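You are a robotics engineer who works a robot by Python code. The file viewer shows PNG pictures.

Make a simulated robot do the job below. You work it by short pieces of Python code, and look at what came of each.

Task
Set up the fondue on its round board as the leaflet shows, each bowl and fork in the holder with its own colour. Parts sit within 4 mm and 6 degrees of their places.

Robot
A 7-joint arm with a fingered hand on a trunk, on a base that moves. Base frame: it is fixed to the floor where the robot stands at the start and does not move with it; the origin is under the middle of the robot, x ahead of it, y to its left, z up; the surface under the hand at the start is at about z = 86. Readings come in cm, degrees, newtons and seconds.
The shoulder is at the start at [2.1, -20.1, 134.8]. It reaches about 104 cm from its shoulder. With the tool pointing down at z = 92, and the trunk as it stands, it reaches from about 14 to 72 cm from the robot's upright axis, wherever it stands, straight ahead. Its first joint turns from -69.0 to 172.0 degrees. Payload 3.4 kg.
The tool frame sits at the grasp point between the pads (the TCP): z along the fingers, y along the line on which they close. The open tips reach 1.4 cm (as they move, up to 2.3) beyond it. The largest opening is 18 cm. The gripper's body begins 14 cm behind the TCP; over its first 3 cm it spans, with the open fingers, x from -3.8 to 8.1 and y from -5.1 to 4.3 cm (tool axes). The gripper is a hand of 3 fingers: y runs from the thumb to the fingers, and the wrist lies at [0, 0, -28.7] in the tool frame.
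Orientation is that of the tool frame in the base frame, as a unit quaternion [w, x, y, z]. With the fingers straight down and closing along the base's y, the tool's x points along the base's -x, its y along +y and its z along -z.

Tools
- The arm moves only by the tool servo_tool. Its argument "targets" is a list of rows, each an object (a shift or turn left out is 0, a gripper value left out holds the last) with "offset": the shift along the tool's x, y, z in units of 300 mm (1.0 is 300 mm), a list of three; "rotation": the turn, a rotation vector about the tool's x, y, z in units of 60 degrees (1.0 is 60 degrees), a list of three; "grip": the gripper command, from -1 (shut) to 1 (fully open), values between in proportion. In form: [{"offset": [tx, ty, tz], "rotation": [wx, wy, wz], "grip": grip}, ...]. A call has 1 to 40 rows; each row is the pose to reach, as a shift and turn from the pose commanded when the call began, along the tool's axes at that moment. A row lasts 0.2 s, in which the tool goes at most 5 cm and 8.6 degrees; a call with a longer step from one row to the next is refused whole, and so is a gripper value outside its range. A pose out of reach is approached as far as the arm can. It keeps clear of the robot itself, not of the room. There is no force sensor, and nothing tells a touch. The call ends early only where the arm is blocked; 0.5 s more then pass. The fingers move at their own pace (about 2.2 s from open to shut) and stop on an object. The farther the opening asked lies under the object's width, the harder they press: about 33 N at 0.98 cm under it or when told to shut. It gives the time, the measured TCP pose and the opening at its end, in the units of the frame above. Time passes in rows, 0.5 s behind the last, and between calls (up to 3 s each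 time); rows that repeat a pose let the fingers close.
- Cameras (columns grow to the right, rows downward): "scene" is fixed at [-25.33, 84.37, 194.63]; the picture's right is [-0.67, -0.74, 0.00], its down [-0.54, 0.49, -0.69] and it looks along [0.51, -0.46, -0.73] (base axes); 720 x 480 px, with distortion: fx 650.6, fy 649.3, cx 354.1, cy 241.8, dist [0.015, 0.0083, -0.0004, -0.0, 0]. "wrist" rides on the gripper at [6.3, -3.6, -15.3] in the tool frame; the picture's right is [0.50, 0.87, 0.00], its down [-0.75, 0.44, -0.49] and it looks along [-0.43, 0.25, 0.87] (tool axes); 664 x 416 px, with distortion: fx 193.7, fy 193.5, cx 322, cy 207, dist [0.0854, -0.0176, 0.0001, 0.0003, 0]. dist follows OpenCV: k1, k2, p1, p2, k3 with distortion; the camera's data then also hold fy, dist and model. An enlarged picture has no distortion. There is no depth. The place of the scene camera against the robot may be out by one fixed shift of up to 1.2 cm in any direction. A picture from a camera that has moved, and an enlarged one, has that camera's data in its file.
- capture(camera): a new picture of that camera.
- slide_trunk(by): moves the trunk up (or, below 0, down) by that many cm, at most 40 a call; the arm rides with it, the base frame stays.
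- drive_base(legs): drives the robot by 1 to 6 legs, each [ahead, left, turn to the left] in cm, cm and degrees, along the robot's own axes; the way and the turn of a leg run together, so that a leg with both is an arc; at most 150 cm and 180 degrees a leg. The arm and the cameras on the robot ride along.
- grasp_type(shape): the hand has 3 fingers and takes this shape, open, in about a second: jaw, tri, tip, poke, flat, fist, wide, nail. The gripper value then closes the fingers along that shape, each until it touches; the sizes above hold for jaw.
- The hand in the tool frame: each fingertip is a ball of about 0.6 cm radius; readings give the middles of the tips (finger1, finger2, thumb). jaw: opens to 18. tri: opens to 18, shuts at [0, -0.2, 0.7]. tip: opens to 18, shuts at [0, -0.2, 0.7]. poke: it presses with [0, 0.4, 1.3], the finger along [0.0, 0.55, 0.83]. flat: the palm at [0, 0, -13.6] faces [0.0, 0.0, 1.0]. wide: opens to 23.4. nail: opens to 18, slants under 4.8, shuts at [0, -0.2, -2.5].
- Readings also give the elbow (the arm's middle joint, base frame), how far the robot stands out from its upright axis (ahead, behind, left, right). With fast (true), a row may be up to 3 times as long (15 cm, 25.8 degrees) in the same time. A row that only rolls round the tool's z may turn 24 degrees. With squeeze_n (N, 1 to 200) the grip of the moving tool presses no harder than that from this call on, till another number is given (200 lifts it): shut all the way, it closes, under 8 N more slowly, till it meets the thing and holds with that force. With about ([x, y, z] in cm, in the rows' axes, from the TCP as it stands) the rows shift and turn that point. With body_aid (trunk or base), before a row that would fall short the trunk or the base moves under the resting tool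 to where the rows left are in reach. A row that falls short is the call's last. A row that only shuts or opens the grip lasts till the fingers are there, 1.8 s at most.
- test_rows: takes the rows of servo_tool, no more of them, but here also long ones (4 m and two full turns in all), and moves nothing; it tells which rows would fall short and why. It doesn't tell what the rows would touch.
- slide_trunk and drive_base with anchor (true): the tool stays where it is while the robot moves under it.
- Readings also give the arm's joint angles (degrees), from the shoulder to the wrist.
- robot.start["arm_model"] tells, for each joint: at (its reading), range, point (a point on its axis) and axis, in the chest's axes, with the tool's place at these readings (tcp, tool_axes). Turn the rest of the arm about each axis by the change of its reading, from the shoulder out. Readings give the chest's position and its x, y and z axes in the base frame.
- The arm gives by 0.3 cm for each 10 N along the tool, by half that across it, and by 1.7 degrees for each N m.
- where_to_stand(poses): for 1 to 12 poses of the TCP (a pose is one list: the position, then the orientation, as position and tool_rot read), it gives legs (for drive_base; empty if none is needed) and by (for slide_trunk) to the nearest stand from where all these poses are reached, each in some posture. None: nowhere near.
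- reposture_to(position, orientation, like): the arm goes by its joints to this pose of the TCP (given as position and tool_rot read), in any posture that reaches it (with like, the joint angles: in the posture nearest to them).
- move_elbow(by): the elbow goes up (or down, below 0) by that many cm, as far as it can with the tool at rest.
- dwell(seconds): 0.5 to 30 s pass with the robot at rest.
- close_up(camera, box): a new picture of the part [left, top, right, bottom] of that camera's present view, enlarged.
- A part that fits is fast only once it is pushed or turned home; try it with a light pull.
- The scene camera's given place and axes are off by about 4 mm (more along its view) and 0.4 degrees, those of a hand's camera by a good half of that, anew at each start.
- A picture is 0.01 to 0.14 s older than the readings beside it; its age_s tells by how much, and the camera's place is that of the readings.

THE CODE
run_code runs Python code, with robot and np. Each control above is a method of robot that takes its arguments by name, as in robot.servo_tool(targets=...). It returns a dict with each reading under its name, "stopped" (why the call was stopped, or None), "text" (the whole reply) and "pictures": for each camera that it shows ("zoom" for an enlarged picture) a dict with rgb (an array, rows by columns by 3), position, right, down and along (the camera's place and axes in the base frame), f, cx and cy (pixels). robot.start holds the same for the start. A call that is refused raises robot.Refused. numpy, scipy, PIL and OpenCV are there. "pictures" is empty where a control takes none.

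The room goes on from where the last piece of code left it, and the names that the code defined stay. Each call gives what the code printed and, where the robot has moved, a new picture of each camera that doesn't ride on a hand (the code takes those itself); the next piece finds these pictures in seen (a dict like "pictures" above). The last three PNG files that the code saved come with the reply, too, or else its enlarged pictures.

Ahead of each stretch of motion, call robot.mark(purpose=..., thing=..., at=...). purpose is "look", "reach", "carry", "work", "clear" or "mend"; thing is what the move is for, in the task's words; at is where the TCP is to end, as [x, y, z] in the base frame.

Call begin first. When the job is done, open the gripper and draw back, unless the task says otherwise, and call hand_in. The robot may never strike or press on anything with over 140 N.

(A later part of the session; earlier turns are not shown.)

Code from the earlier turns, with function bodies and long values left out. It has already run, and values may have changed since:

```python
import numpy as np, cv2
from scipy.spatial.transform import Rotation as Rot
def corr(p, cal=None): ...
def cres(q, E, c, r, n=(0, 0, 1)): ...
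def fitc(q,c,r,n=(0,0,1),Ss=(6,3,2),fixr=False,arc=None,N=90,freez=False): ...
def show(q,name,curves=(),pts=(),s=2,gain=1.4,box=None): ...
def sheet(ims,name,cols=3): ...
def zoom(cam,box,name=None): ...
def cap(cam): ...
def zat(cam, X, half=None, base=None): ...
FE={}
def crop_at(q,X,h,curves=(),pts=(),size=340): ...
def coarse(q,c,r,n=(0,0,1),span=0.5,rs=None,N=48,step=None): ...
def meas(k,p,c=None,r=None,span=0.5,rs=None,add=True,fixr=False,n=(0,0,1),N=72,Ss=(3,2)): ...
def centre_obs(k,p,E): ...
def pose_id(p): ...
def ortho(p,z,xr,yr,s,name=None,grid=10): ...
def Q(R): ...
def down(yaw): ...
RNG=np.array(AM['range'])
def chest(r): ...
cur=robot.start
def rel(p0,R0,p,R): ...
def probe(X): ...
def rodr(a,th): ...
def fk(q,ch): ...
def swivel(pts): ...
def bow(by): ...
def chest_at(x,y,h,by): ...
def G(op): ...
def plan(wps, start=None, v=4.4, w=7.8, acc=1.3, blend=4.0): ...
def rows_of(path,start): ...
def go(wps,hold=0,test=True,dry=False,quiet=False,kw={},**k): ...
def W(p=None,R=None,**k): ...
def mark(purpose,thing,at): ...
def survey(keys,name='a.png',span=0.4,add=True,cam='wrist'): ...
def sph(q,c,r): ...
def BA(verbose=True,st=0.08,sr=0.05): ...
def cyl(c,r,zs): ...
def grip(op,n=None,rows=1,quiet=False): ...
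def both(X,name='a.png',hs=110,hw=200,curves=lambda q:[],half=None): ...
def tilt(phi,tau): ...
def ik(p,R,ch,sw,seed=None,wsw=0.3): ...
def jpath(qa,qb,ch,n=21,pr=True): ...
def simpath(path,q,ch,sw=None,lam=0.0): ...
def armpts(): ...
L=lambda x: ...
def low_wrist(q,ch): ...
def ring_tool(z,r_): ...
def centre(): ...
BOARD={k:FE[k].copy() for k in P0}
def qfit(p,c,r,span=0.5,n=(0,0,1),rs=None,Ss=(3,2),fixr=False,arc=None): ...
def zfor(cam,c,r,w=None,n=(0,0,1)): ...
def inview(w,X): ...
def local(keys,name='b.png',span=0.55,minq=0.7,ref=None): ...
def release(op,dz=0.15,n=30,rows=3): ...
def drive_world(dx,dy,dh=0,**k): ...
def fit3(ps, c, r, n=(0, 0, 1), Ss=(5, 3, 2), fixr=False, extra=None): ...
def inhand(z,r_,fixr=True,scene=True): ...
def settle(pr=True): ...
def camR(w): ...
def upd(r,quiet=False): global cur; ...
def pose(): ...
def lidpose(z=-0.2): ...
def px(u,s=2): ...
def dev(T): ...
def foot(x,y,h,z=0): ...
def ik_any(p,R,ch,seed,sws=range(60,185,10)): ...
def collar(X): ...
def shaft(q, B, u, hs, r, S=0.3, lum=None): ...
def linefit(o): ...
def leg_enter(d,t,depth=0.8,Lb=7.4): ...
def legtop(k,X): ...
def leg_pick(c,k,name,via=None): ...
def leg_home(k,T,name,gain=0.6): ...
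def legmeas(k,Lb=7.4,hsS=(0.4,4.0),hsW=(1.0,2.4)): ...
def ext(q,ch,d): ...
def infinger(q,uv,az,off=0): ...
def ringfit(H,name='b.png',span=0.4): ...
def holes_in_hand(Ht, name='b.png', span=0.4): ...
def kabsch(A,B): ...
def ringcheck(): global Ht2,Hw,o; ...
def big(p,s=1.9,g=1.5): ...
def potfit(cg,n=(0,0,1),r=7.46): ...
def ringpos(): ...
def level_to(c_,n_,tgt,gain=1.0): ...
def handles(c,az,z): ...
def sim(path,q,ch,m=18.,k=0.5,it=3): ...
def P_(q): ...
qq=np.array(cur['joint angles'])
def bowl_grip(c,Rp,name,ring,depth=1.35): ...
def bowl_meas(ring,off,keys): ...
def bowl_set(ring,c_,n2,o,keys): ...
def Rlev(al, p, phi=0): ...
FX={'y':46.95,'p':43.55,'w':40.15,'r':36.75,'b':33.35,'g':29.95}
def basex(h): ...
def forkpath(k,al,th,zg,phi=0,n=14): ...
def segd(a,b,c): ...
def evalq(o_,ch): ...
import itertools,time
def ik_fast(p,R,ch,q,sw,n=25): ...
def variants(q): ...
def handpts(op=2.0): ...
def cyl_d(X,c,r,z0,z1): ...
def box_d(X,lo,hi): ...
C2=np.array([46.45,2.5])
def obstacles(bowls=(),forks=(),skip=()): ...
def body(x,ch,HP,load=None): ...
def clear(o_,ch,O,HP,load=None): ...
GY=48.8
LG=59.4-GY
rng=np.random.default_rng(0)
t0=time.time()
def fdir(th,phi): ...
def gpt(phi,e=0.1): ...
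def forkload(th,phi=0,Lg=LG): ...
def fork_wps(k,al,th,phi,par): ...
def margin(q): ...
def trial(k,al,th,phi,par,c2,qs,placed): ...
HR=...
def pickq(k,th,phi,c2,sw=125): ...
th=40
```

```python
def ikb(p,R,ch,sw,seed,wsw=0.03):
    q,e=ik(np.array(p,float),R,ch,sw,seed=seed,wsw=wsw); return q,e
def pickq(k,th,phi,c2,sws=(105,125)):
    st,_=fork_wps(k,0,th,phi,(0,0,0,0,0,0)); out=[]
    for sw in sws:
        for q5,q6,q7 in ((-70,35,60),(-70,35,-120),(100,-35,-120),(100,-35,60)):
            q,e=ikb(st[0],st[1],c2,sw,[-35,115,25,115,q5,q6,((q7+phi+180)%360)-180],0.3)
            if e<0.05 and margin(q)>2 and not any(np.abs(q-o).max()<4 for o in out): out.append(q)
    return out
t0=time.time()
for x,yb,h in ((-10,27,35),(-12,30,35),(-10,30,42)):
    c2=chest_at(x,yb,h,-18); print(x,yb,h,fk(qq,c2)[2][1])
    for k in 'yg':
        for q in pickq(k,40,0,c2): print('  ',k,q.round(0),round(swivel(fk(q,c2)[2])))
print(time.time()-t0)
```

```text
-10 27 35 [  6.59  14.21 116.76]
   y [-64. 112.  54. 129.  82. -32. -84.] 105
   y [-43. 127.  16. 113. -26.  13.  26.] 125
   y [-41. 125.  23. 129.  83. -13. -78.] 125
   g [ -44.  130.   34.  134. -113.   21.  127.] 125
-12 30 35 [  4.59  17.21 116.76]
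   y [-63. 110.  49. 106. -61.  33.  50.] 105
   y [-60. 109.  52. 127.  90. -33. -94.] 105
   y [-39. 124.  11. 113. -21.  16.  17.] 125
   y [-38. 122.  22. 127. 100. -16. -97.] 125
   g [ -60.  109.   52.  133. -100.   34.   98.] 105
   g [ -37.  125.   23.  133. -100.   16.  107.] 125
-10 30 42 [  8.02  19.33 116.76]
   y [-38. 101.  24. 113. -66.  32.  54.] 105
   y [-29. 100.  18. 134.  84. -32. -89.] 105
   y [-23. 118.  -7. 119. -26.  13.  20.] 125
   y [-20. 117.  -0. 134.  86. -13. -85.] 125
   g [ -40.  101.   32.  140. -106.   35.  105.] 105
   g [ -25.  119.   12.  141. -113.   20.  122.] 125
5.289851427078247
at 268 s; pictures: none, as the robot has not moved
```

```python
rng=np.random.default_rng(1); t0=time.time(); th=32
def search(k,th,c2,placed,starts,N=40,best=(-99,)):
    for n in range(N):
        phi,qs=starts[rng.integers(len(starts))]; al=int(rng.choice(HR[k]))
        par=(rng.uniform(0.1,0.7),rng.uniform(70,125),rng.uniform(0.7,1.0),rng.uniform(th,90),rng.uniform(1,6),rng.uniform(112,117)) if k in 'yrp' else (rng.uniform(0.2,0.8),rng.uniform(60,100),0,0,rng.uniform(1,6),rng.uniform(110,116))
        if best[0]>0 and n>N*0.6: al,phi,qs=best[1],best[2],best[5]; par=tuple(np.array(best[3])+rng.normal(size=6)*[0.08,7,0.05,7,0.7,0.7])
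        s,info=trial(k,al,th,phi,par,c2,qs,placed)
        if s>best[0]: best=(round(s,2),al,phi,np.round(par,2),info,qs)
    return best
for x,yb,h in ((-10,27,35),(-11,32,35)):
    c2=chest_at(x,yb,h,-18); print(x,yb,h); placed=[]
    for k in 'yrpgwb':
        starts=[]
        for phi in (0,60,-60,120,-120,180):
            st,_=fork_wps(k,0,th,phi,(0,0,0,0,0,0)); q,e=ikb(st[0],st[1],c2,122,[-38,120,20,115,-55,25,((50+phi+180)%360)-180],0.1)
            if e<0.05 and margin(q)>2: starts.append((phi,q))
        if not starts: print(k,'no pick'); continue
        b=search(k,th,c2,placed,starts,70 if k in 'yrp' else 35); print('  ',k,b[:5],b[5].round(0) if len(b)>5 else None); placed.append(k)
print(time.time()-t0)
```

```text
-10 27 35
   y (np.float64(3.49), 75, 120, array([  0.69, 100.21,   1.03,  49.12,   6.28, 115.87]), ((2.7, 'bowly', (23, 39)), 12, 18, 26, array([ -14.,   61.,   69.,   86.,  110., -103.,  -82.]))) [-44. 127.  33. 127.  91. -27. 159.]
   r (np.float64(3.05), 90, -60, array([  0.58, 115.77,   0.93,  96.76,   4.19, 111.77]), ((2.7, 'bowlr', (25, 39)), 10, 19, 28, array([  85.,  113.,  -98.,   54.,  -24.,  105., -144.]))) [-44. 129.  32. 122. -78.  25. 148.]
   p (np.float64(2.64), 90, 120, array([  0.1 ,  70.88,   0.8 ,  88.15,   3.48, 115.75]), ((2.7, 'bowlp', (26, 39)), 7, 19, 29, array([ 108.,  140.,  -80.,  101.,  145., -105., -106.]))) [-43. 127.  30. 133.  81. -25. 170.]
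   g (np.float64(4.26), -45, 0, array([  0.58,  61.54,  -0.05,  10.29,   1.92, 110.06]), ((2.7, 'bowlg', (14, 39)), 15, 11, 17, array([ -29.,  132.,   26.,  119., -110.,  100.,   43.]))) [-46. 132.  39. 131. -97.  29. 115.]
   w (np.float64(2.26), -75, -120, array([  0.56,  61.25,  -0.02,  -6.15,   4.42, 109.02]), ((2.7, 'bowlw', (12, 39)), 1, 14, 15, array([ -41.,  146.,   36.,  113.,  -77.,  112., -165.]))) [ -44.  129.   29.  117.  -69.   25. -164.]
   b (np.float64(3.47), -105, 0, array([  0.4 ,  70.91,   0.25,   8.32,   4.33, 113.21]), ((2.7, 'bowlb', (12, 39)), 9, 13, 15, array([-25., 138.,  12., 124., -62., 106.,  92.]))) [-45. 130.  35. 126. -88.  27. 101.]
-11 32 35
   y (4.03, 60, -60, array([  0.3 ,  69.76,   0.6 ,  54.92,   5.28, 115.06]), ((2.7, 'bowly', (20, 39)), 29, 20, 23, array([ 109.,  118., -101.,   73.,  -39.,   72., -109.]))) [-39. 123.  18. 110. -48.  27. 106.]
   r (np.float64(3.81), 75, -60, array([  0.47, 100.75,   1.1 ,  87.25,   3.21, 115.69]), ((2.7, 'bowlr', (25, 39)), 15, 20, 28, array([  96.,  119., -100.,   53.,  -29.,  100., -135.]))) [-35. 123.  20. 125. -72.  24. 136.]
   p (np.float64(2.43), 90, -60, array([  0.5 , 137.15,   0.83,  26.05,   2.59, 112.52]), ((2.7, 'bowlp', (25, 39)), 6, 21, 28, array([ 101.,  135.,  -96.,   75.,  -38.,  109., -136.]))) [-37. 123.  18. 115. -55.  25. 114.]
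   g (4.31, -45, 0, array([  0.25,  67.02,  -0.07,   7.23,   2.52, 110.  ]), ((2.7, 'bowlg', (13, 39)), 15, 12, 16, array([ -19.,  132.,   12.,  121., -112.,   92.,   41.]))) [-37. 125.  27. 134. -93.  27. 103.]
   w (np.float64(2.97), -60, 180, array([  0.15,  55.76,   0.  ,   6.01,   5.26, 111.86]), ((2.7, 'bowlw', (13, 39)), 6, 14, 16, array([ -31.,  141.,   29.,  129.,  -89.,  107., -111.]))) [ -36.  123.   18.  120.  -63.   24. -116.]
   b (np.float64(3.51), -90, -120, array([  0.63,  73.08,   0.2 ,  13.35,  -0.12, 118.25]), ((2.7, 'bowlb', (12, 39)), 9, 15, 15, array([ -17.,  137.,    6.,  135.,  -74.,  104., -155.]))) [ -35.  124.   22.  129.  -82.   25. -151.]
66.17997479438782
at 268 s; pictures: none, as the robot has not moved
```

```python
DONEB=['p']; DONEF=[]
def bowlload(off_z=0.65):
    a=np.radians(np.arange(0,360,45)); return np.array([[2.3*np.cos(t),2.3*np.sin(t),z,0.65] for t in a for z in (-0.1,1.3,2.6)])
def check(wps,op,load=None,skip=(),q=None,ch_=None,st=None,first=1,**k):
    c2=ch_ or chest(cur); pth=plan(wps,st,**k); o_=sim(pth,cur['joint angles'] if q is None else q,c2,14,0.7)
    cl=clear(o_[first:],c2,obstacles(DONEB,DONEF,skip),handpts(op),load)
    print(len(pth),'rows err',round(max(x[3] for x in o_),2),'margin',round(min(margin(x[0]) for x in o_)),'jump',round(max(np.abs(o_[i+1][0]-o_[i][0]).max() for i in range(len(o_)-1))),'clear',cl,'q',o_[-1][0].round(0),'sw',round(swivel(o_[-1][1])))
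    return o_[-1][0],pth[-1][:2]
P,R=pose(); Bb=FE['Bb'][:3]
wps=[W(P+[-0.3,0,3],v=2,b=1.5),W([32.8,-2.3,109.5],down(45),b=5),W([52,25,108.5],down(15),b=7),W([Bb[0],Bb[1],97.5],down(10),b=1),W([Bb[0],Bb[1],93.8],v=2.2)]
q1_,st1=check(wps,7.4,first=3)
S=BOARD['rb'][:3]
wpsB=[W([Bb[0],Bb[1],96],v=2.5,b=3),W([41,24,96.5],down(9),b=5),W([S[0]-0.6,S[1]+0.6,96.3],down(8),b=2),W([S[0],S[1],92.05],v=1.5)]
q2_,st2=check([W([Bb[0],Bb[1],89.9])],7.4,skip=['bowlb'],q=q1_,st=st1)
q3_,st3=check(wpsB,5.4,bowlload(),skip=['bowlb'],q=q2_,st=st2,first=2)
```

```text
19 rows err 0.0 margin 0 jump 30 clear (1.1, 'collar', (5, 22)) q [-44. 145.  41.  99. -59.  66. 136.] sw 125
4 rows err 0.0 margin 2 jump 2 clear (1.1, 'table', (2, 22)) q [-51. 143.  45.  99. -65.  65. 140.] sw 122
14 rows err 0.0 margin 4 jump 7 clear (1.3, 'table', (11, 56)) q [-30. 101.  40. 136. -81.  86. 148.] sw 96
at 268 s; pictures: none, as the robot has not moved
```

```python
P,R=pose(); mark('clear','purple bowl',[P[0],P[1],95])
r=release(7.3,dz=0.1)
P,R=pose(); mark('reach','blue bowl',[Bb[0],Bb[1],89.9])
wps=[W(P+[-0.3,0,3],v=2,b=1.5),W([33.2,-2.3,110.7],down(45),b=4),W([52,25,109.5],down(15),b=7),W([Bb[0],Bb[1],97.5],down(10),b=1),W([Bb[0],Bb[1],93.8],v=2.2)]
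check(wps,7.4,first=3)
r=go(wps)
def bowl_find(k):
    X=FE['B'+k][:3]; w=cap('wrist'); c,r_,e,im2,_=qfit(zfor('wrist',X,2.9,w),X,2.6,0.4); print(k,c,round(r_,3),e,'TCP',pose()[0]); im2.save('b.png'); return c
c=bowl_find('b')
def bowl_seen(k):
    X=np.r_[BOARD['r'+k][:2],91.52]; c,r_,e,im,_=qfit(zat('scene',X),X,2.6,0.2); print('placed',k,c-X,round(r_,3),e); return im
bowl_seen('p').save('a.png')
```

```text
t 269.7 stop None P [33.33 -2.35 90.88] (read [33.42, -2.25, 90.94] ) z [0.108, 0.021, -0.994] yaw 51.04 open 7.33 
  q [67.6, 119.3, -64.4, 138.5, -83.6, 74.9, 74.7] elbow [3.19, -25.1, 125.63] base [-0.95, 30.22, 13.3] trunk -27.3
20 rows err 0.0 margin 0 jump 25 clear (2.1, 'collar', (6, 22)) q [-44. 145.  41.  99. -59.  66. 136.] sw 125
t 274.6 stop None P [54.1  28.25 93.53] (read [54.22, 28.31, 93.54] ) z [-0.002, -0.006, -1.0] yaw 10.0 open 7.34 
  q [-46.0, 144.3, 44.6, 99.4, -61.5, 67.9, 139.0] elbow [39.7, -1.4, 134.66] base [-0.95, 30.22, 13.3] trunk -27.3
b [53.96 28.25 90.52] 2.596 (0.13, np.float64(1.0)) TCP [54.1  28.25 93.53]
placed p [0.03 0.01 0.  ] 2.6 (0.22, np.float64(1.0))
at 275 s; pictures: scene, b.png, a.png
```

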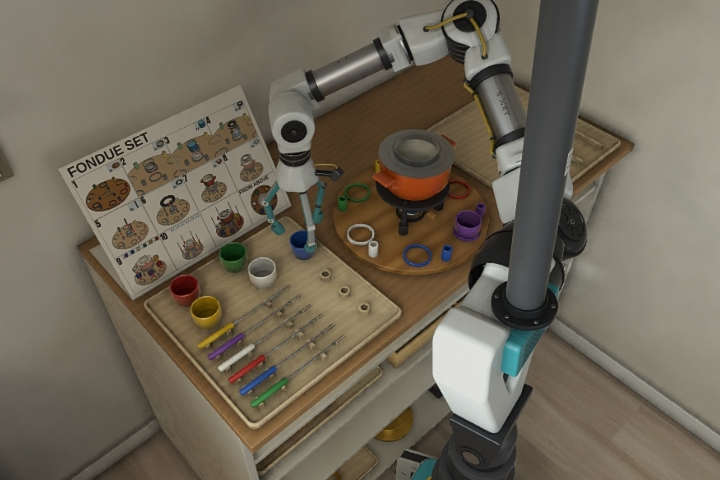

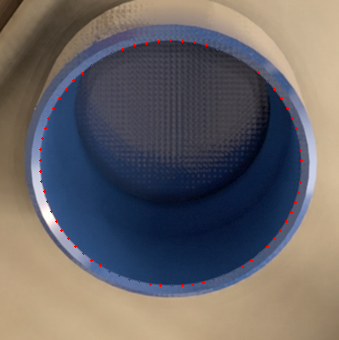

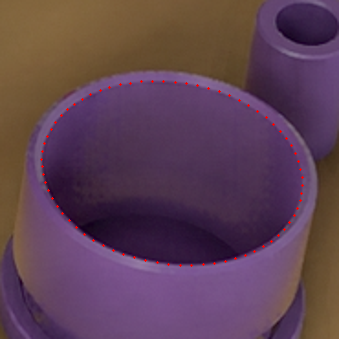

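```python
off0,n0=bowl_grip(c,down(10),'blue bowl','rb')
P,R=pose(); S=BOARD['rb'][:3]; Tg=np.r_[S[:2],88.21+3.9+0.6]-off0
wps=[W([P[0],P[1],96],v=2.2,b=3),W([41,24,96.5],down(9),v=3.5,b=5),W([Tg[0]-0.5,Tg[1]+0.5,96.3],down(8),v=3,b=2),W(Tg,v=1.5)]
check(wps,5.4,bowlload(),skip=['bowlb','table'],first=2,acc=0.8)
if 5.2<cur['opening']<5.7:
    r=go(wps,acc=0.8); c_,n2,o=bowl_meas('rb',off0,['hp','hb','hw','rw'])
```

```text
t 276.5 stop None P [53.91 28.32 89.93] (read [54.0, 28.3, 89.96] ) z [0.003, 0.001, -1.0] yaw 10.01 open 7.34 
  q [-49.7, 144.2, 44.2, 100.2, -64.7, 64.2, 140.8] elbow [40.39, -1.88, 133.31] base [-0.95, 30.22, 13.3] trunk -27.3
t 277.9 stop None P [53.91 28.31 89.91] (read [53.99, 28.3, 89.93] ) z [0.003, 0.001, -1.0] yaw 10.0 open 5.44 
  q [-49.7, 144.2, 44.1, 100.3, -64.7, 64.2, 140.8] elbow [40.39, -1.88, 133.31] base [-0.95, 30.22, 13.3] trunk -27.3
  tips [[2.65, 1.66, 0.72], [-2.8, 1.7, 0.66], [0.09, -3.3, 0.54]]
fit3 [53.97 28.3  90.52] 2.6 tilt deg [0.04 0.41] scene shift [] rms [0.09]
   in hand [ 0.06 -0.01  0.61] [[2.65, 1.66, 0.72], [-2.8, 1.7, 0.66], [0.09, -3.3, 0.54]] 5.44
17 rows err 0.0 margin 5 jump 6 clear (1.7, 'pot', (14, 28)) q [-29. 100.  39. 137. -82.  87. 148.] sw 95
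t 281.8 stop None P [35.79 11.21 92.1 ] (read [35.68, 11.2, 92.25] ) z [-0.004, -0.004, -1.0] yaw 7.91 open 5.45 
  q [-21.5, 105.2, 30.4, 136.6, -79.0, 82.3, 148.7] elbow [24.74, -21.95, 125.86] base [-0.96, 30.22, 13.3] trunk -27.3
fit3 [35.88 11.19 92.72] 2.6 tilt deg [0.31 0.84] scene shift [array([-0.02, -0.07,  0.  ])] rms [0.1, 0.13]
   in hand [ 0.09 -0.02  0.62] [[2.65, 1.66, 0.72], [-2.85, 1.58, 0.72], [0.09, -3.3, 0.54]] 5.45
   hb [ 0.11 -0.03  0.  ] 0.671 0.42 0.61 False
   hw [ 0.07 -0.09  0.  ] 0.692 0.26 0.67 False
   rw [ 0.  -0.1  0. ] 2.62 0.26 0.9 True
local offset [ 0.  -0.1 -0. ] rms 0.0 ['rw']
foot minus ring [ 0.11 -0.04  0.61] tilt [0.31 0.84]
at 282 s; pictures: scene, a.png
```

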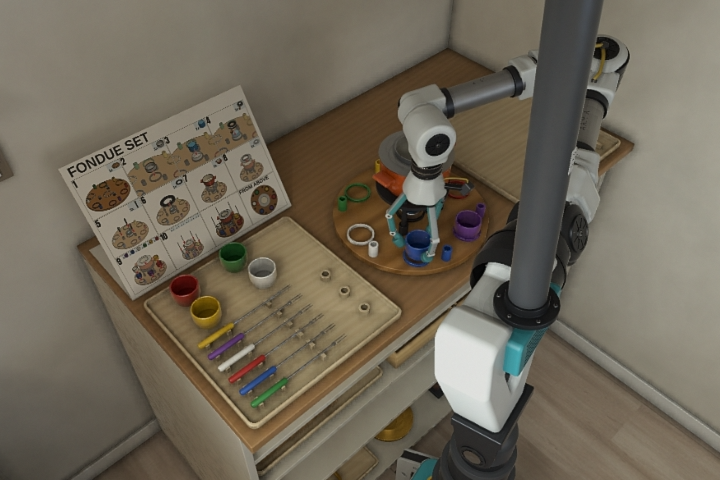

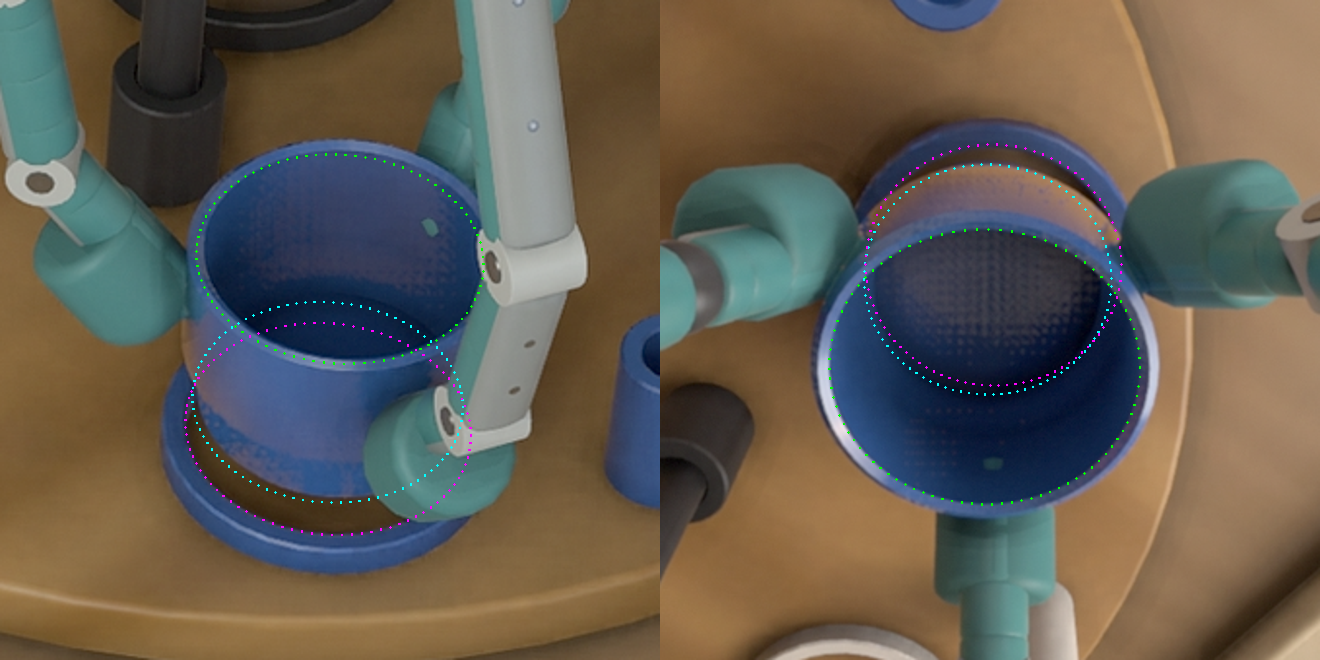

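```python
o=np.array([0.05,-0.08,0.0])
c_,n2,o=bowl_set('rb',c_,n2,o,['hb','hw','rw'])
```

```text
t 282.9 stop None P [35.62 11.18 91.02] (read [35.56, 11.23, 91.02] ) z [0.003, 0.009, -1.0] yaw 8.01 open 5.45 
  q [-22.1, 103.9, 29.3, 137.4, -81.2, 81.2, 148.9] elbow [24.22, -22.14, 124.6] base [-0.95, 30.22, 13.3] trunk -27.3
fit3 [35.71 11.16 91.65] 2.6 tilt deg [-0.07  0.14] scene shift [array([-0.01,  0.  , -0.05])] rms [0.09, 0.14]
   in hand [ 0.09 -0.02  0.62] [[2.65, 1.66, 0.72], [-2.85, 1.58, 0.72], [0.09, -3.3, 0.54]] 5.45
   hb [ 0.04 -0.08  0.  ] 0.674 0.42 0.6 False
   hw [ 0.09 -0.03  0.  ] 0.69 0.22 0.6 False
   rw [ 0.06 -0.07  0.  ] 2.634 0.24 0.97 True
local offset [ 0.06 -0.07 -0.  ] rms 0.0 ['rw']
foot minus ring [-0.09 -0.06 -0.46] tilt [-0.07  0.14]
at 283 s; pictures: scene, a.png
```

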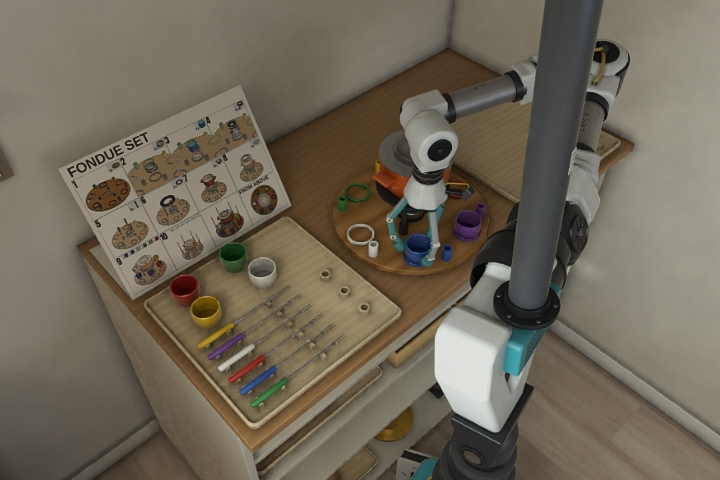

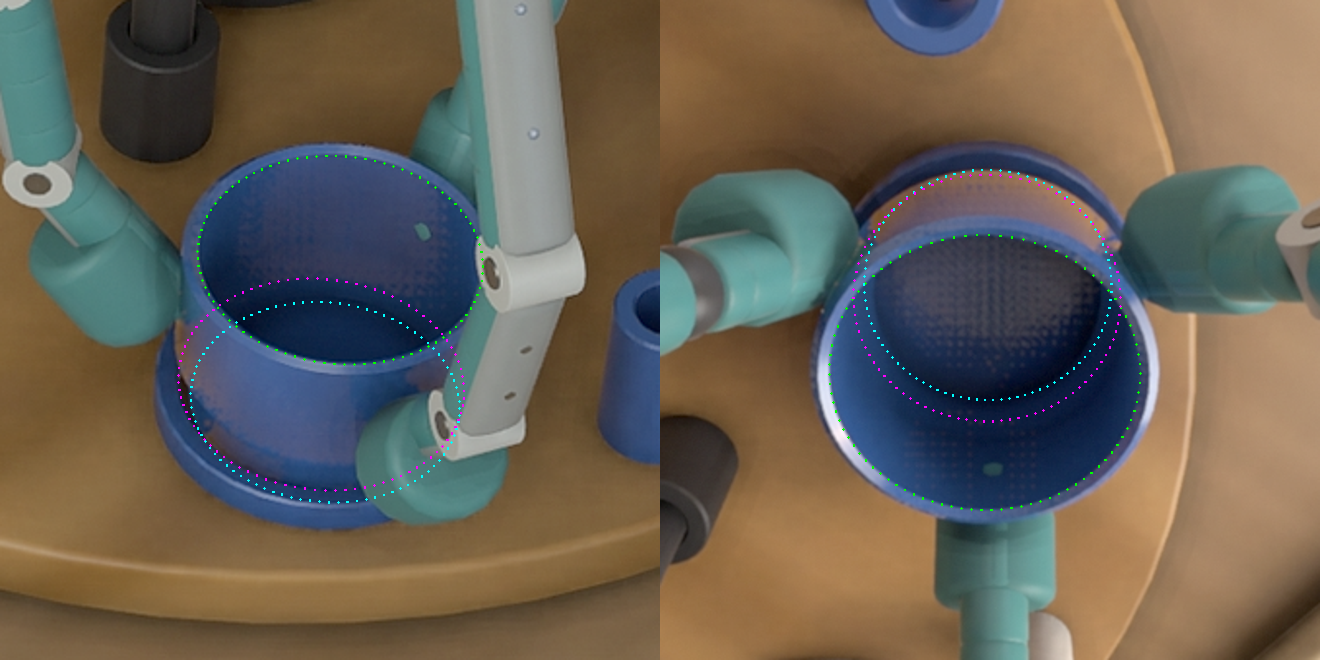

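```python
P,R=pose(); mark('clear','blue bowl',[34.3,13,98.5])
r=release(7.3,dz=0.1); DONEB.append('b')
P,R=pose()
wps=[W(P+[-0.1,0.1,3],v=2,b=1.5),W([34.6,13.5,98.5],down(14))]
check(wps,7.3,first=1,skip=['table']); r=go(wps)
Bw=FE['Bw'][:3]; mark('reach','white bowl',[Bw[0],Bw[1],89.9])
r=drive_world(-10,1.8,21.7); print(r['stopped'],r['stands out'])
bowl_seen('b').save('a.png')
```

```text
t 284.8 stop None P [35.58 11.13 91.08] (read [35.52, 11.19, 91.06] ) z [0.004, 0.009, -1.0] yaw 8.0 open 7.19 
  q [-21.9, 103.7, 29.2, 137.4, -81.1, 81.4, 148.9] elbow [24.42, -22.42, 124.53] base [-0.95, 30.22, 13.3] trunk -27.3
6 rows err 0.0 margin 7 jump 3 clear (1.0, 'bowlb', (0, 11)) q [-17. 109.  36. 136. -69.  86. 144.] sw 100
t 286.4 stop None P [34.56 13.58 98.51] (read [34.6, 13.55, 98.52] ) z [0.001, 0.002, -1.0] yaw 13.9 open 7.19 
  q [-17.8, 110.8, 37.3, 136.1, -68.3, 84.7, 145.3] elbow [24.83, -20.11, 129.71] base [-0.95, 30.22, 13.3] trunk -27.3
t 288.1 stop None P [28.57 29.69 98.51] (read [28.6, 29.65, 98.62] ) z [-0.003, 0.004, -1.0] yaw 35.81 open 7.19 
  q [-17.7, 110.3, 37.1, 136.0, -68.5, 85.0, 145.0] elbow [32.33, -5.36, 129.19] base [-10.75, 32.16, 35.4] trunk -27.3
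None [41.1, 27.7, 26.2, 64.3]
placed b [-0.03 -0.04  0.  ] 2.602 (0.39, np.float64(0.99))
at 288 s; pictures: scene, a.png
```

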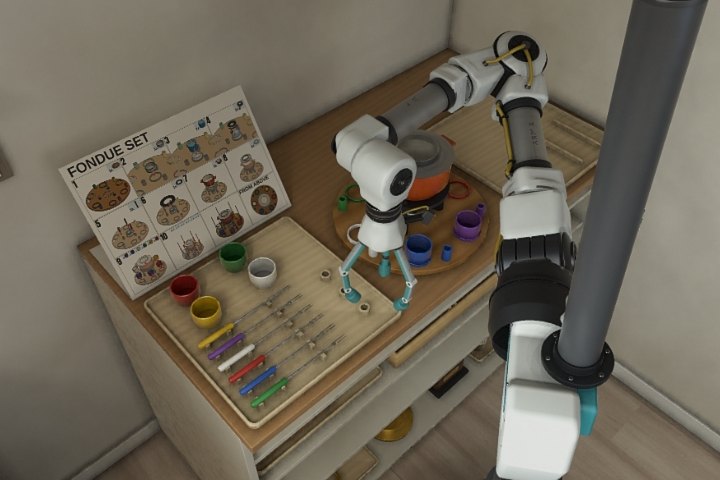

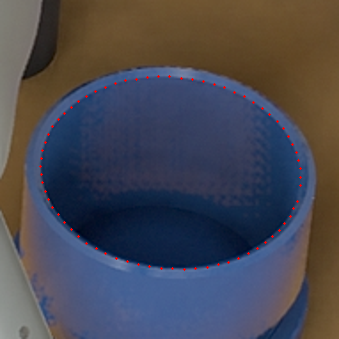

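```python
ch=chest(cur)
w=cap('wrist'); show(corr(w),'w.png',s=2,gain=1.2)
def rodplane(p,B,u,hs,r,S=0.35):
    q=corr(p); lat,o,E=shaft(q,np.array(B,float),np.array(u,float),hs,r,S=S); x,res=linefit(o); return lat,x,res,np.median(o[:,2]),q,E
UF=np.array([np.cos(np.radians(-89.15)),np.sin(np.radians(-89.15)),0])
def forkfit(k,z=88.0,name='b.png',hs=np.linspace(-2.0,4.0,19),x0=None):
    B=np.array([x0 or FX[k]+0.1,GY,z]); A=[];b=[];sl=[];ims=[]
    for cam in ('scene','wrist'):
        lat,x,res,wd,q,E=rodplane(zat(cam,B+UF),B,UF,hs,0.19,S=0.5); A.append(lat); b.append(x[0]); sl.append(x[1]); ims.append(crop_at(q,B+UF,200,pts=[E],size=500)); print('  ',cam,lat,x,round(res,3),wd)
    A.append(UF); X=B+np.linalg.solve(A,b+[0]); u=UF+np.linalg.solve(A,sl+[0]); u/=np.linalg.norm(u)
    if name: sheet(ims,name,2)
    print(k,X,'az',np.degrees(np.arctan2(u[1],u[0])).round(2),'el',np.degrees(np.arcsin(u[2])).round(2)); return X,u
for k in 'gb': forkfit(k)
S=BOARD['rw'][:3]; out=(S[:2]-C2)/np.linalg.norm(S[:2]-C2)
wps=[W([45,36,98],down(100),b=6),W([Bw[0],Bw[1],97],down(160),b=1.5),W([Bw[0],Bw[1],93.8],v=2.2)]
q1_,st1=check(wps,7.3)
q2_,st2=check([W([Bw[0],Bw[1],89.9])],7.3,skip=['bowlw','table'],q=q1_,st=st1)
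wpsB=[W([Bw[0],Bw[1],96],v=2.5,b=3),W([S[0]+0.5,S[1]+3,95.5],down(160),b=2),W([S[0],S[1],93.3],v=2,b=0.6),W([S[0],S[1],92.05],v=1.5),W([S[0],S[1],90.9])]
q3_,st3=check(wpsB,5.4,bowlload(),skip=['bowlw','table'],q=q2_,st=st2,first=2)
q3_,st3=check([W([S[0],S[1],93.5])],7.0,skip=['bowlw','table'],q=q3_,st=st3,first=0)
```

```text
scene [-0.89 -0.01 -0.46] [-0.17 -0.  ] 0.002 0.32
   wrist [-0.98 -0.01 -0.2 ] [-0.22 -0.  ] 0.008 0.3
g [30.3  48.8  87.89] az -88.92 el -0.14
   scene [-0.87 -0.01 -0.49] [-0.17 -0.  ] 0.001 0.32
   wrist [-0.95 -0.01 -0.32] [-0.11  0.  ] 0.009 0.3
b [33.46 48.8  88.32] az -89.64 el 1.07
21 rows err 0.0 margin 9 jump 10 clear (2.2, 'bowlw', (19, 11)) q [-50. 127.  49.  89. -70.  78.  -9.] sw 110
4 rows err 0.0 margin 13 jump 2 clear (2.9, 'bowlg', (1, 23)) q [-53. 127.  47.  89. -71.  74.  -8.] sw 112
13 rows err 0.0 margin 13 jump 7 clear (0.8, 'handles', (10, 33)) q [-29.  84.  44. 107. -92. 100. -22.] sw 81
3 rows err 0.0 margin 12 jump 1 clear (1.3, 'handles', (2, 19)) q [-28.  85.  46. 106. -91. 103. -21.] sw 80
at 288 s; pictures: w.png, b.png
```

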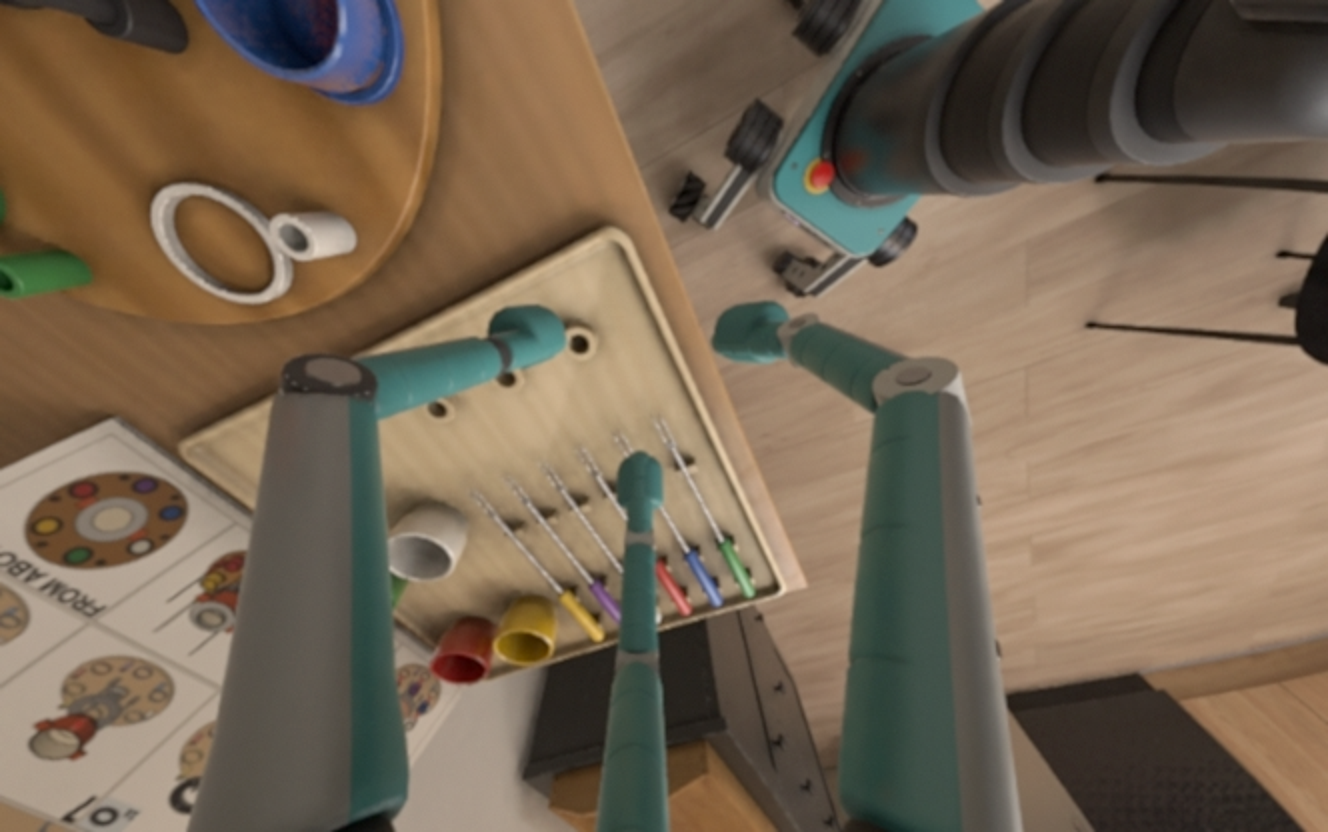

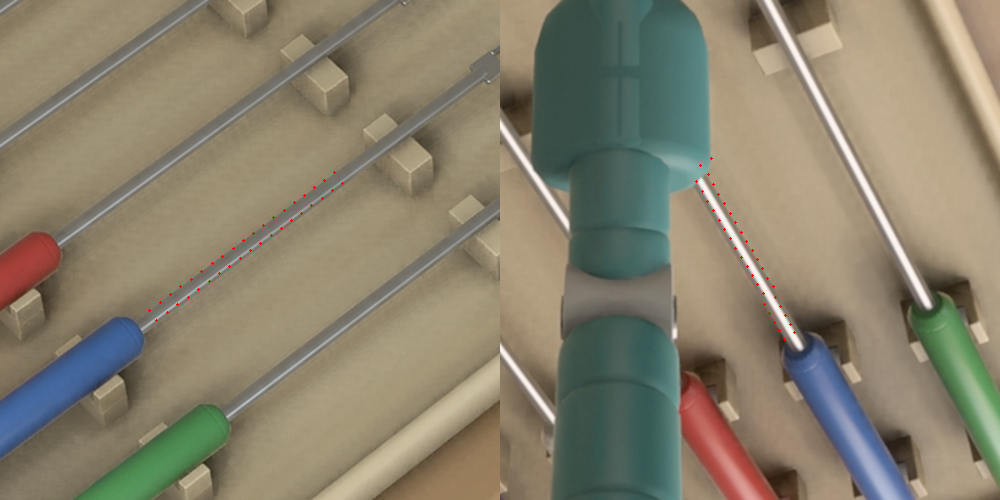

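```python
PSI={'w':160,'g':111,'r':100,'y':51}
def bowl_carry(k,P,Tg,psi):
    S=BOARD['r'+k][:3]; out=np.r_[(S[:2]-C2)/np.linalg.norm(S[:2]-C2),0]; R_=down(psi); up=lambda z:np.array([Tg[0],Tg[1],z])
    if k=='w': return [W([P[0],P[1],96],v=2.2,b=3),W(up(95.5)+[0.5,3,0],R_,v=3.2,b=2),W(up(93.3),v=2,b=0.6),W(Tg,v=1.3)]
    if k=='g': return [W([P[0],P[1],96.5],v=2.2,b=3),W([62.5,18,96.8],R_,v=3.5,b=4),W(up(96.3)+0.7*out,v=3,b=2),W(Tg,v=1.5)]
    if k=='y': return [W([P[0],P[1],96.5],v=2.2,b=3),W([65,14,98],R_,v=3.8,b=8),W([65,-1,98],v=3.5,b=4),W(up(96.5)+0.7*out,v=3,b=2),W(Tg,v=1.5)]
    if k=='r': return [W([P[0],P[1],97],v=2.2,b=3),W([54,24,111.8],R_,v=3.8,b=7),W(up(112)+[-0.3,-2.6,0],v=3.8,b=4),W(up(97)+[-0.3,-2.6,0],v=3,b=2),W(up(93.3),v=2,b=0.6),W(Tg,v=1.3)]
def bowl_leave(k,P,nxt):
    B=FE['B'+nxt][:3]; R_=down(PSI[nxt]); end=[W([B[0],B[1],97.3],R_,b=1.5),W([B[0],B[1],93.8],v=2.2)]
    if k=='w': return [W(P+[0,0.1,2.8],v=2,b=1),W(P+[1,4,6],b=3)]+end
    if k=='g': return [W(P+[0.1,0,3],v=2,b=1),W(P+[2,3,6.5],b=3)]+end
    if k=='y': return [W(P+[0.1,-0.1,3],v=2,b=1),W([61,-7,98],b=3),W([65,0,98],b=4),W([65,16,98],b=6)]+end
    if k=='r': return [W(P+[0,-0.1,2.8],v=2,b=1),W(P+[-0.3,-2.8,6],b=2),W([P[0]-0.3,P[1]-2.8,111],b=4),W([50,24,110.5],down(70),b=7)]+end
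def chain(order,q,st):
    keep=list(DONEB)
    for i,k in enumerate(order):
        B=FE['B'+k][:3]; print('--',k)
        q,st=check([W([B[0],B[1],89.9])],7.3,skip=['bowl'+k,'table'],q=q,st=st)
        Tg=np.r_[BOARD['r'+k][:2],92.05]
        q,st=check(bowl_carry(k,st[0],Tg,PSI[k])+[W(Tg-[0,0,1.15])],5.4,bowlload(),skip=['bowl'+k,'table'],q=q,st=st,first=2,acc=0.8); print('      elbow',fk(q,ch)[2][3])
        DONEB.append(k)
        if i+1<len(order): q,st=check(bowl_leave(k,st[0],order[i+1]),7.2,skip=['bowl'+k,'table'],q=q,st=st,first=0)
    DONEB[:]=keep
chain('wgry',q1_,st1)
```

```text
-- w
4 rows err 0.0 margin 13 jump 2 clear (2.9, 'bowlg', (1, 23)) q [-53. 127.  47.  89. -71.  74.  -8.] sw 112
16 rows err 0.0 margin 13 jump 5 clear (0.8, 'handles', (13, 33)) q [-30.  84.  44. 107. -92. 100. -22.] sw 81
      elbow [ 27.87 -12.26 113.78]
13 rows err 0.0 margin 12 jump 8 clear (1.4, 'hw', (0, 11)) q [-54. 135.  44.  70. -62.  77.  28.] sw 116
-- g
4 rows err 0.0 margin 9 jump 2 clear (3.5, 'leaflet', (2, 22)) q [-57. 135.  42.  71. -61.  72.  28.] sw 119
20 rows err 0.0 margin 10 jump 4 clear (1.8, 'pot', (17, 33)) q [-20.  88.  33.  82. -93.  97.   5.] sw 84
      elbow [ 29.25 -11.29 115.67]
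17 rows err 0.71 margin 0 jump 16 clear (2.1, 'hg', (0, 11)) q [-66. 147.  61.  58. -67.  82.  45.] sw 110
-- r
4 rows err 1.11 margin 0 jump 2 clear (1.6, 'bowly', (2, 12)) q [-66. 147.  55.  60. -63.  76.  45.] sw 114
34 rows err 1.02 margin 0 jump 31 clear (0.7, 'handles', (31, 33)) q [ 73. 125. -79.  96. -78.  81.  -3.] sw 103
      elbow [  9.78 -18.87 124.37]
26 rows err 0.01 margin 0 jump 12 clear (1.3, 'handles', (0, 31)) q [-58. 147.  52.  74. -62.  76. 104.] sw 117
-- y
4 rows err 0.0 margin 0 jump 1 clear (11.6, 'leaflet', (2, 22)) q [-61. 147.  51.  74. -63.  72. 104.] sw 118
28 rows err 0.0 margin 0 jump 7 clear (1.8, 'pot', (25, 33)) q [ -31.   74.   60.   77. -108.  109.   46.] sw 67
      elbow [ 23.97 -14.13 109.22]
at 288 s; pictures: none, as the robot has not moved
```

```python
r=go([W([45,36,98],down(100),b=6),W([Bw[0],Bw[1],97],down(160),b=1.5),W([Bw[0],Bw[1],93.8],v=2.2)])
c=bowl_find('w')
for k in 'ypw':
    try: forkfit(k,name='a.png' if k=='y' else None)
    except Exception as e: print(k,e)
w=cap('wrist'); show(corr(w),'w.png',s=2,gain=1.2);
```

```text
t 292.8 stop None P [53.17 39.67 93.87] (read [53.24, 39.74, 93.81] ) z [0.002, -0.008, -1.0] yaw 159.87 open 7.19 
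  q [-49.2, 127.3, 48.0, 89.8, -69.7, 78.3, -7.1] elbow [39.65, 7.43, 129.06] base [-10.77, 32.19, 35.4] trunk -27.3
w [53.38 39.51 90.51] 2.602 (0.13, np.float64(1.0)) TCP [53.17 39.67 93.87]
   scene [-0.82 -0.01 -0.57] [-0.15 -0.  ] 0.002 0.31
   wrist [-0.84 -0.01  0.54] [-0.22  0.  ] 0.003 0.35000000000000003
y [47.28 48.8  87.94] az -89.12 el 0.09
   scene [-0.84 -0.01 -0.55] [-0.16 -0.  ] 0.001 0.31
   wrist [-0.78 -0.01  0.63] [-0.22 -0.01] 0.006 0.35000000000000003
p [43.88 48.8  87.94] az -88.72 el -0.52
   scene [-0.85 -0.01 -0.53] [-0.16 -0.  ] 0.001 0.31
   wrist [-0.72 -0.01  0.69] [-0.21 -0.01] 0.008 0.3
w [40.47 48.8  87.94] az -88.7 el -0.47
at 293 s; pictures: scene, b.png, a.png, w.png
```

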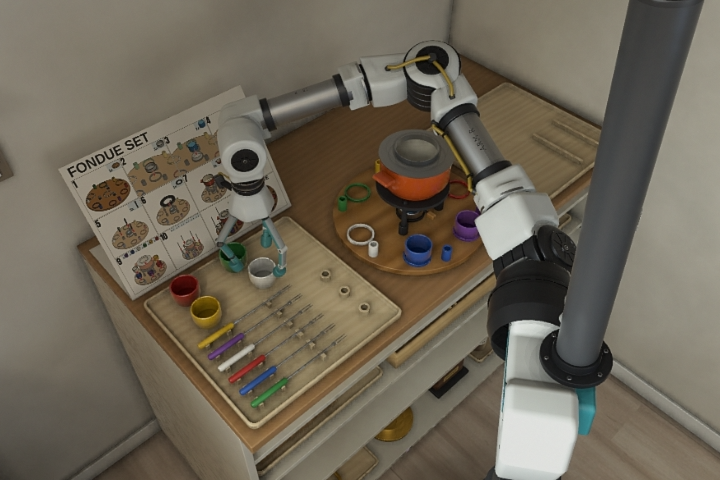

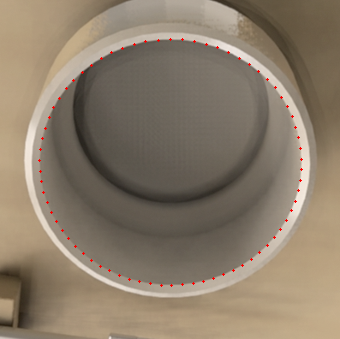

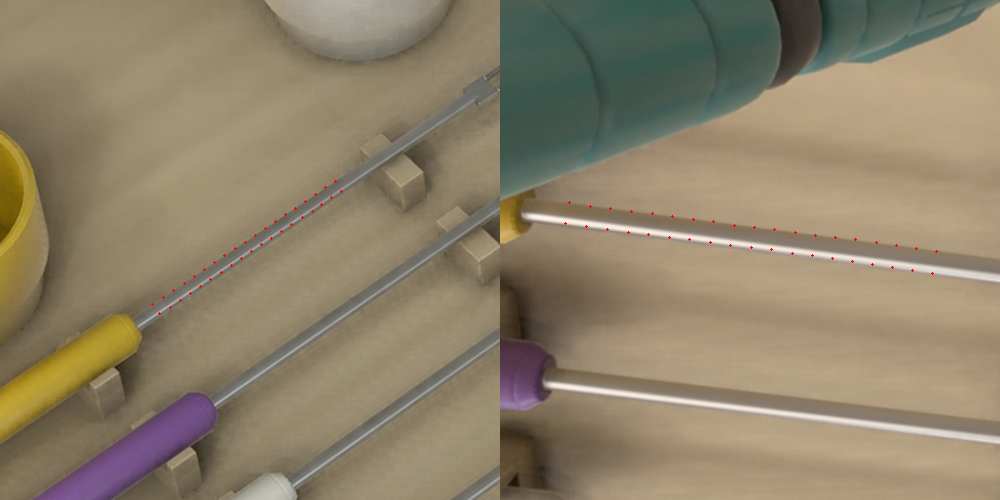

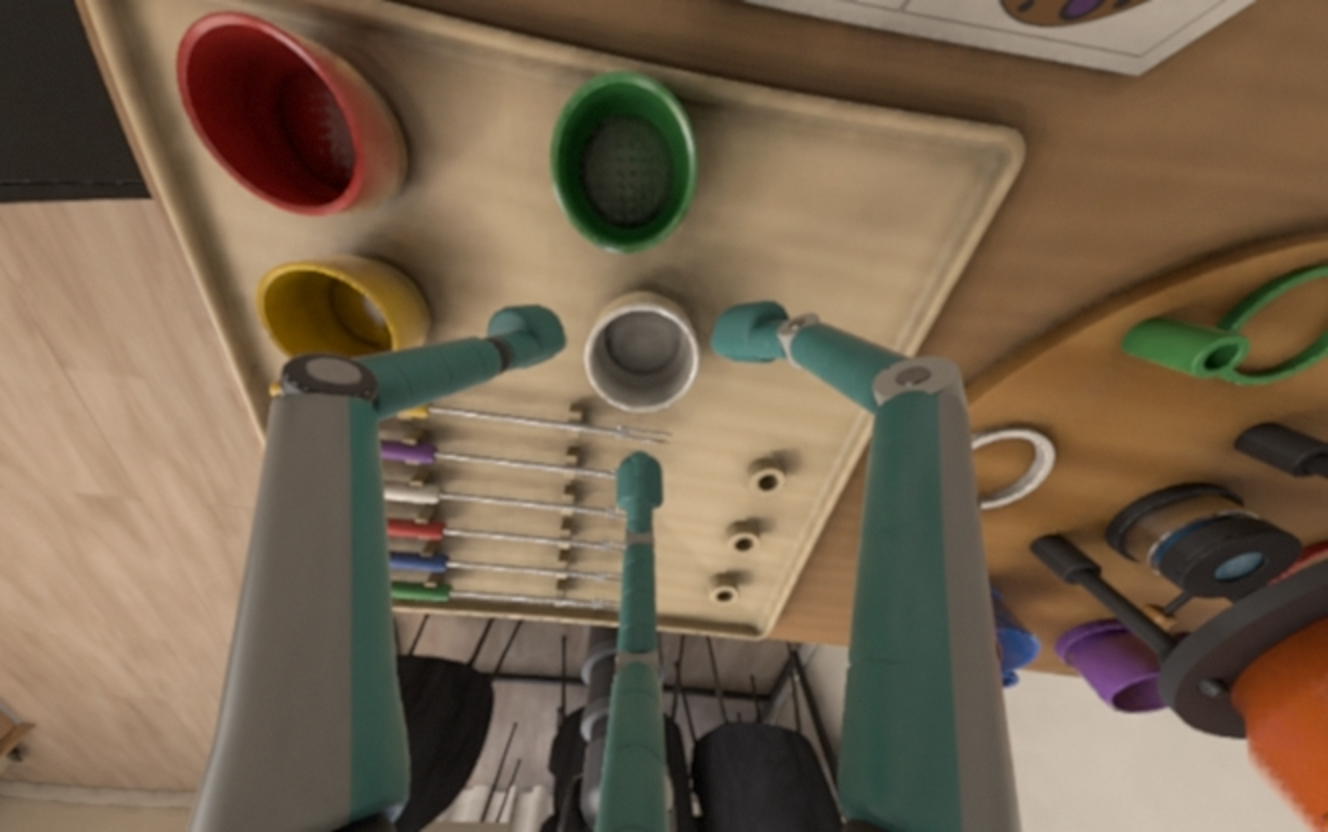

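```python
FX={k:47.28-3.402*i for i,k in enumerate('ypwrbg')}; FZ=87.94
NAME={'y':'yellow','r':'red','p':'purple','b':'blue','w':'white','g':'green'}
def bowl_take(k,c,Rp,keys):
    off0,n0=bowl_grip(c,Rp,NAME[k]+' bowl','r'+k)
    P,R=pose(); Tg=np.r_[BOARD['r'+k][:2],88.21+3.9+0.6]-off0
    wps=bowl_carry(k,P,Tg,PSI[k])
    for a in wps:
        if 'R' in a: a['R']=Rp
    check(wps,5.4,bowlload(),skip=['bowl'+k,'table'],first=2,acc=0.8)
    if not 5.2<cur['opening']<5.7: print('odd grip'); return
    r=go(wps,acc=0.8); return bowl_meas('r'+k,off0,keys)
c_,n2,o=bowl_take('w',c,down(160),['hg','rg','hw','hb'])
```

```text
t 294.2 stop None P [53.44 39.57 89.9 ] (read [53.57, 39.72, 89.88] ) z [0.001, 0.002, -1.0] yaw 160.35 open 7.19 
  q [-51.5, 127.5, 44.9, 90.1, -70.2, 72.9, -8.1] elbow [40.1, 7.85, 128.3] base [-10.77, 32.19, 35.4] trunk -27.3
t 295.4 stop None P [53.44 39.55 89.87] (read [53.57, 39.7, 89.85] ) z [0.002, 0.002, -1.0] yaw 160.33 open 5.49 
  q [-51.5, 127.5, 44.9, 90.1, -70.2, 72.9, -8.1] elbow [40.1, 7.85, 128.3] base [-10.77, 32.19, 35.4] trunk -27.3
  tips [[2.87, 1.54, 0.63], [-2.86, 1.68, 0.69], [0.0, -3.11, 0.57]]
fit3 [53.39 39.45 90.62] 2.6 tilt deg [-0.43 -0.44] scene shift [] rms [0.08]
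   in hand [-0.05 -0.1   0.75] [[2.87, 1.54, 0.63], [-2.86, 1.68, 0.69], [0.0, -3.11, 0.57]] 5.49
15 rows err 0.0 margin 12 jump 6 clear (1.5, 'handles', (12, 20)) q [-26.  84.  42. 107. -92. 102. -22.] sw 80
t 299.2 stop None P [48.55 16.31 91.89] (read [48.75, 16.13, 91.9] ) z [-0.004, 0.001, -1.0] yaw 159.84 open 5.48 
  q [-25.0, 84.7, 41.6, 107.6, -91.3, 101.8, -20.2] elbow [28.21, -12.18, 114.2] base [-10.77, 32.19, 35.4] trunk -27.3
fit3 [48.49 16.22 92.65] 2.6 tilt deg [-0.13 -0.18] scene shift [array([ 0.05, -0.02, -0.  ])] rms [0.11, 0.15]
   in hand [-0.06 -0.09  0.76] [[2.75, 1.61, 0.72], [-2.86, 1.72, 0.67], [0.0, -3.11, 0.57]] 5.48
   hg [-0.    0.02  0.  ] 0.643 0.12 1.0 True
   rg [0.   0.05 0.  ] 2.628 0.29 0.96 True
   hw [-0.02 -0.03  0.  ] 0.688 0.32 0.78 True
   hb [ 0.01 -0.06  0.  ] 0.689 0.28 0.76 True
local offset [-0.   -0.01 -0.01] rms 0.023 ['hg', 'rg', 'hw', 'hb']
foot minus ring [-0.12  0.05  0.54] tilt [-0.13 -0.18]
at 299 s; pictures: scene, a.png
```

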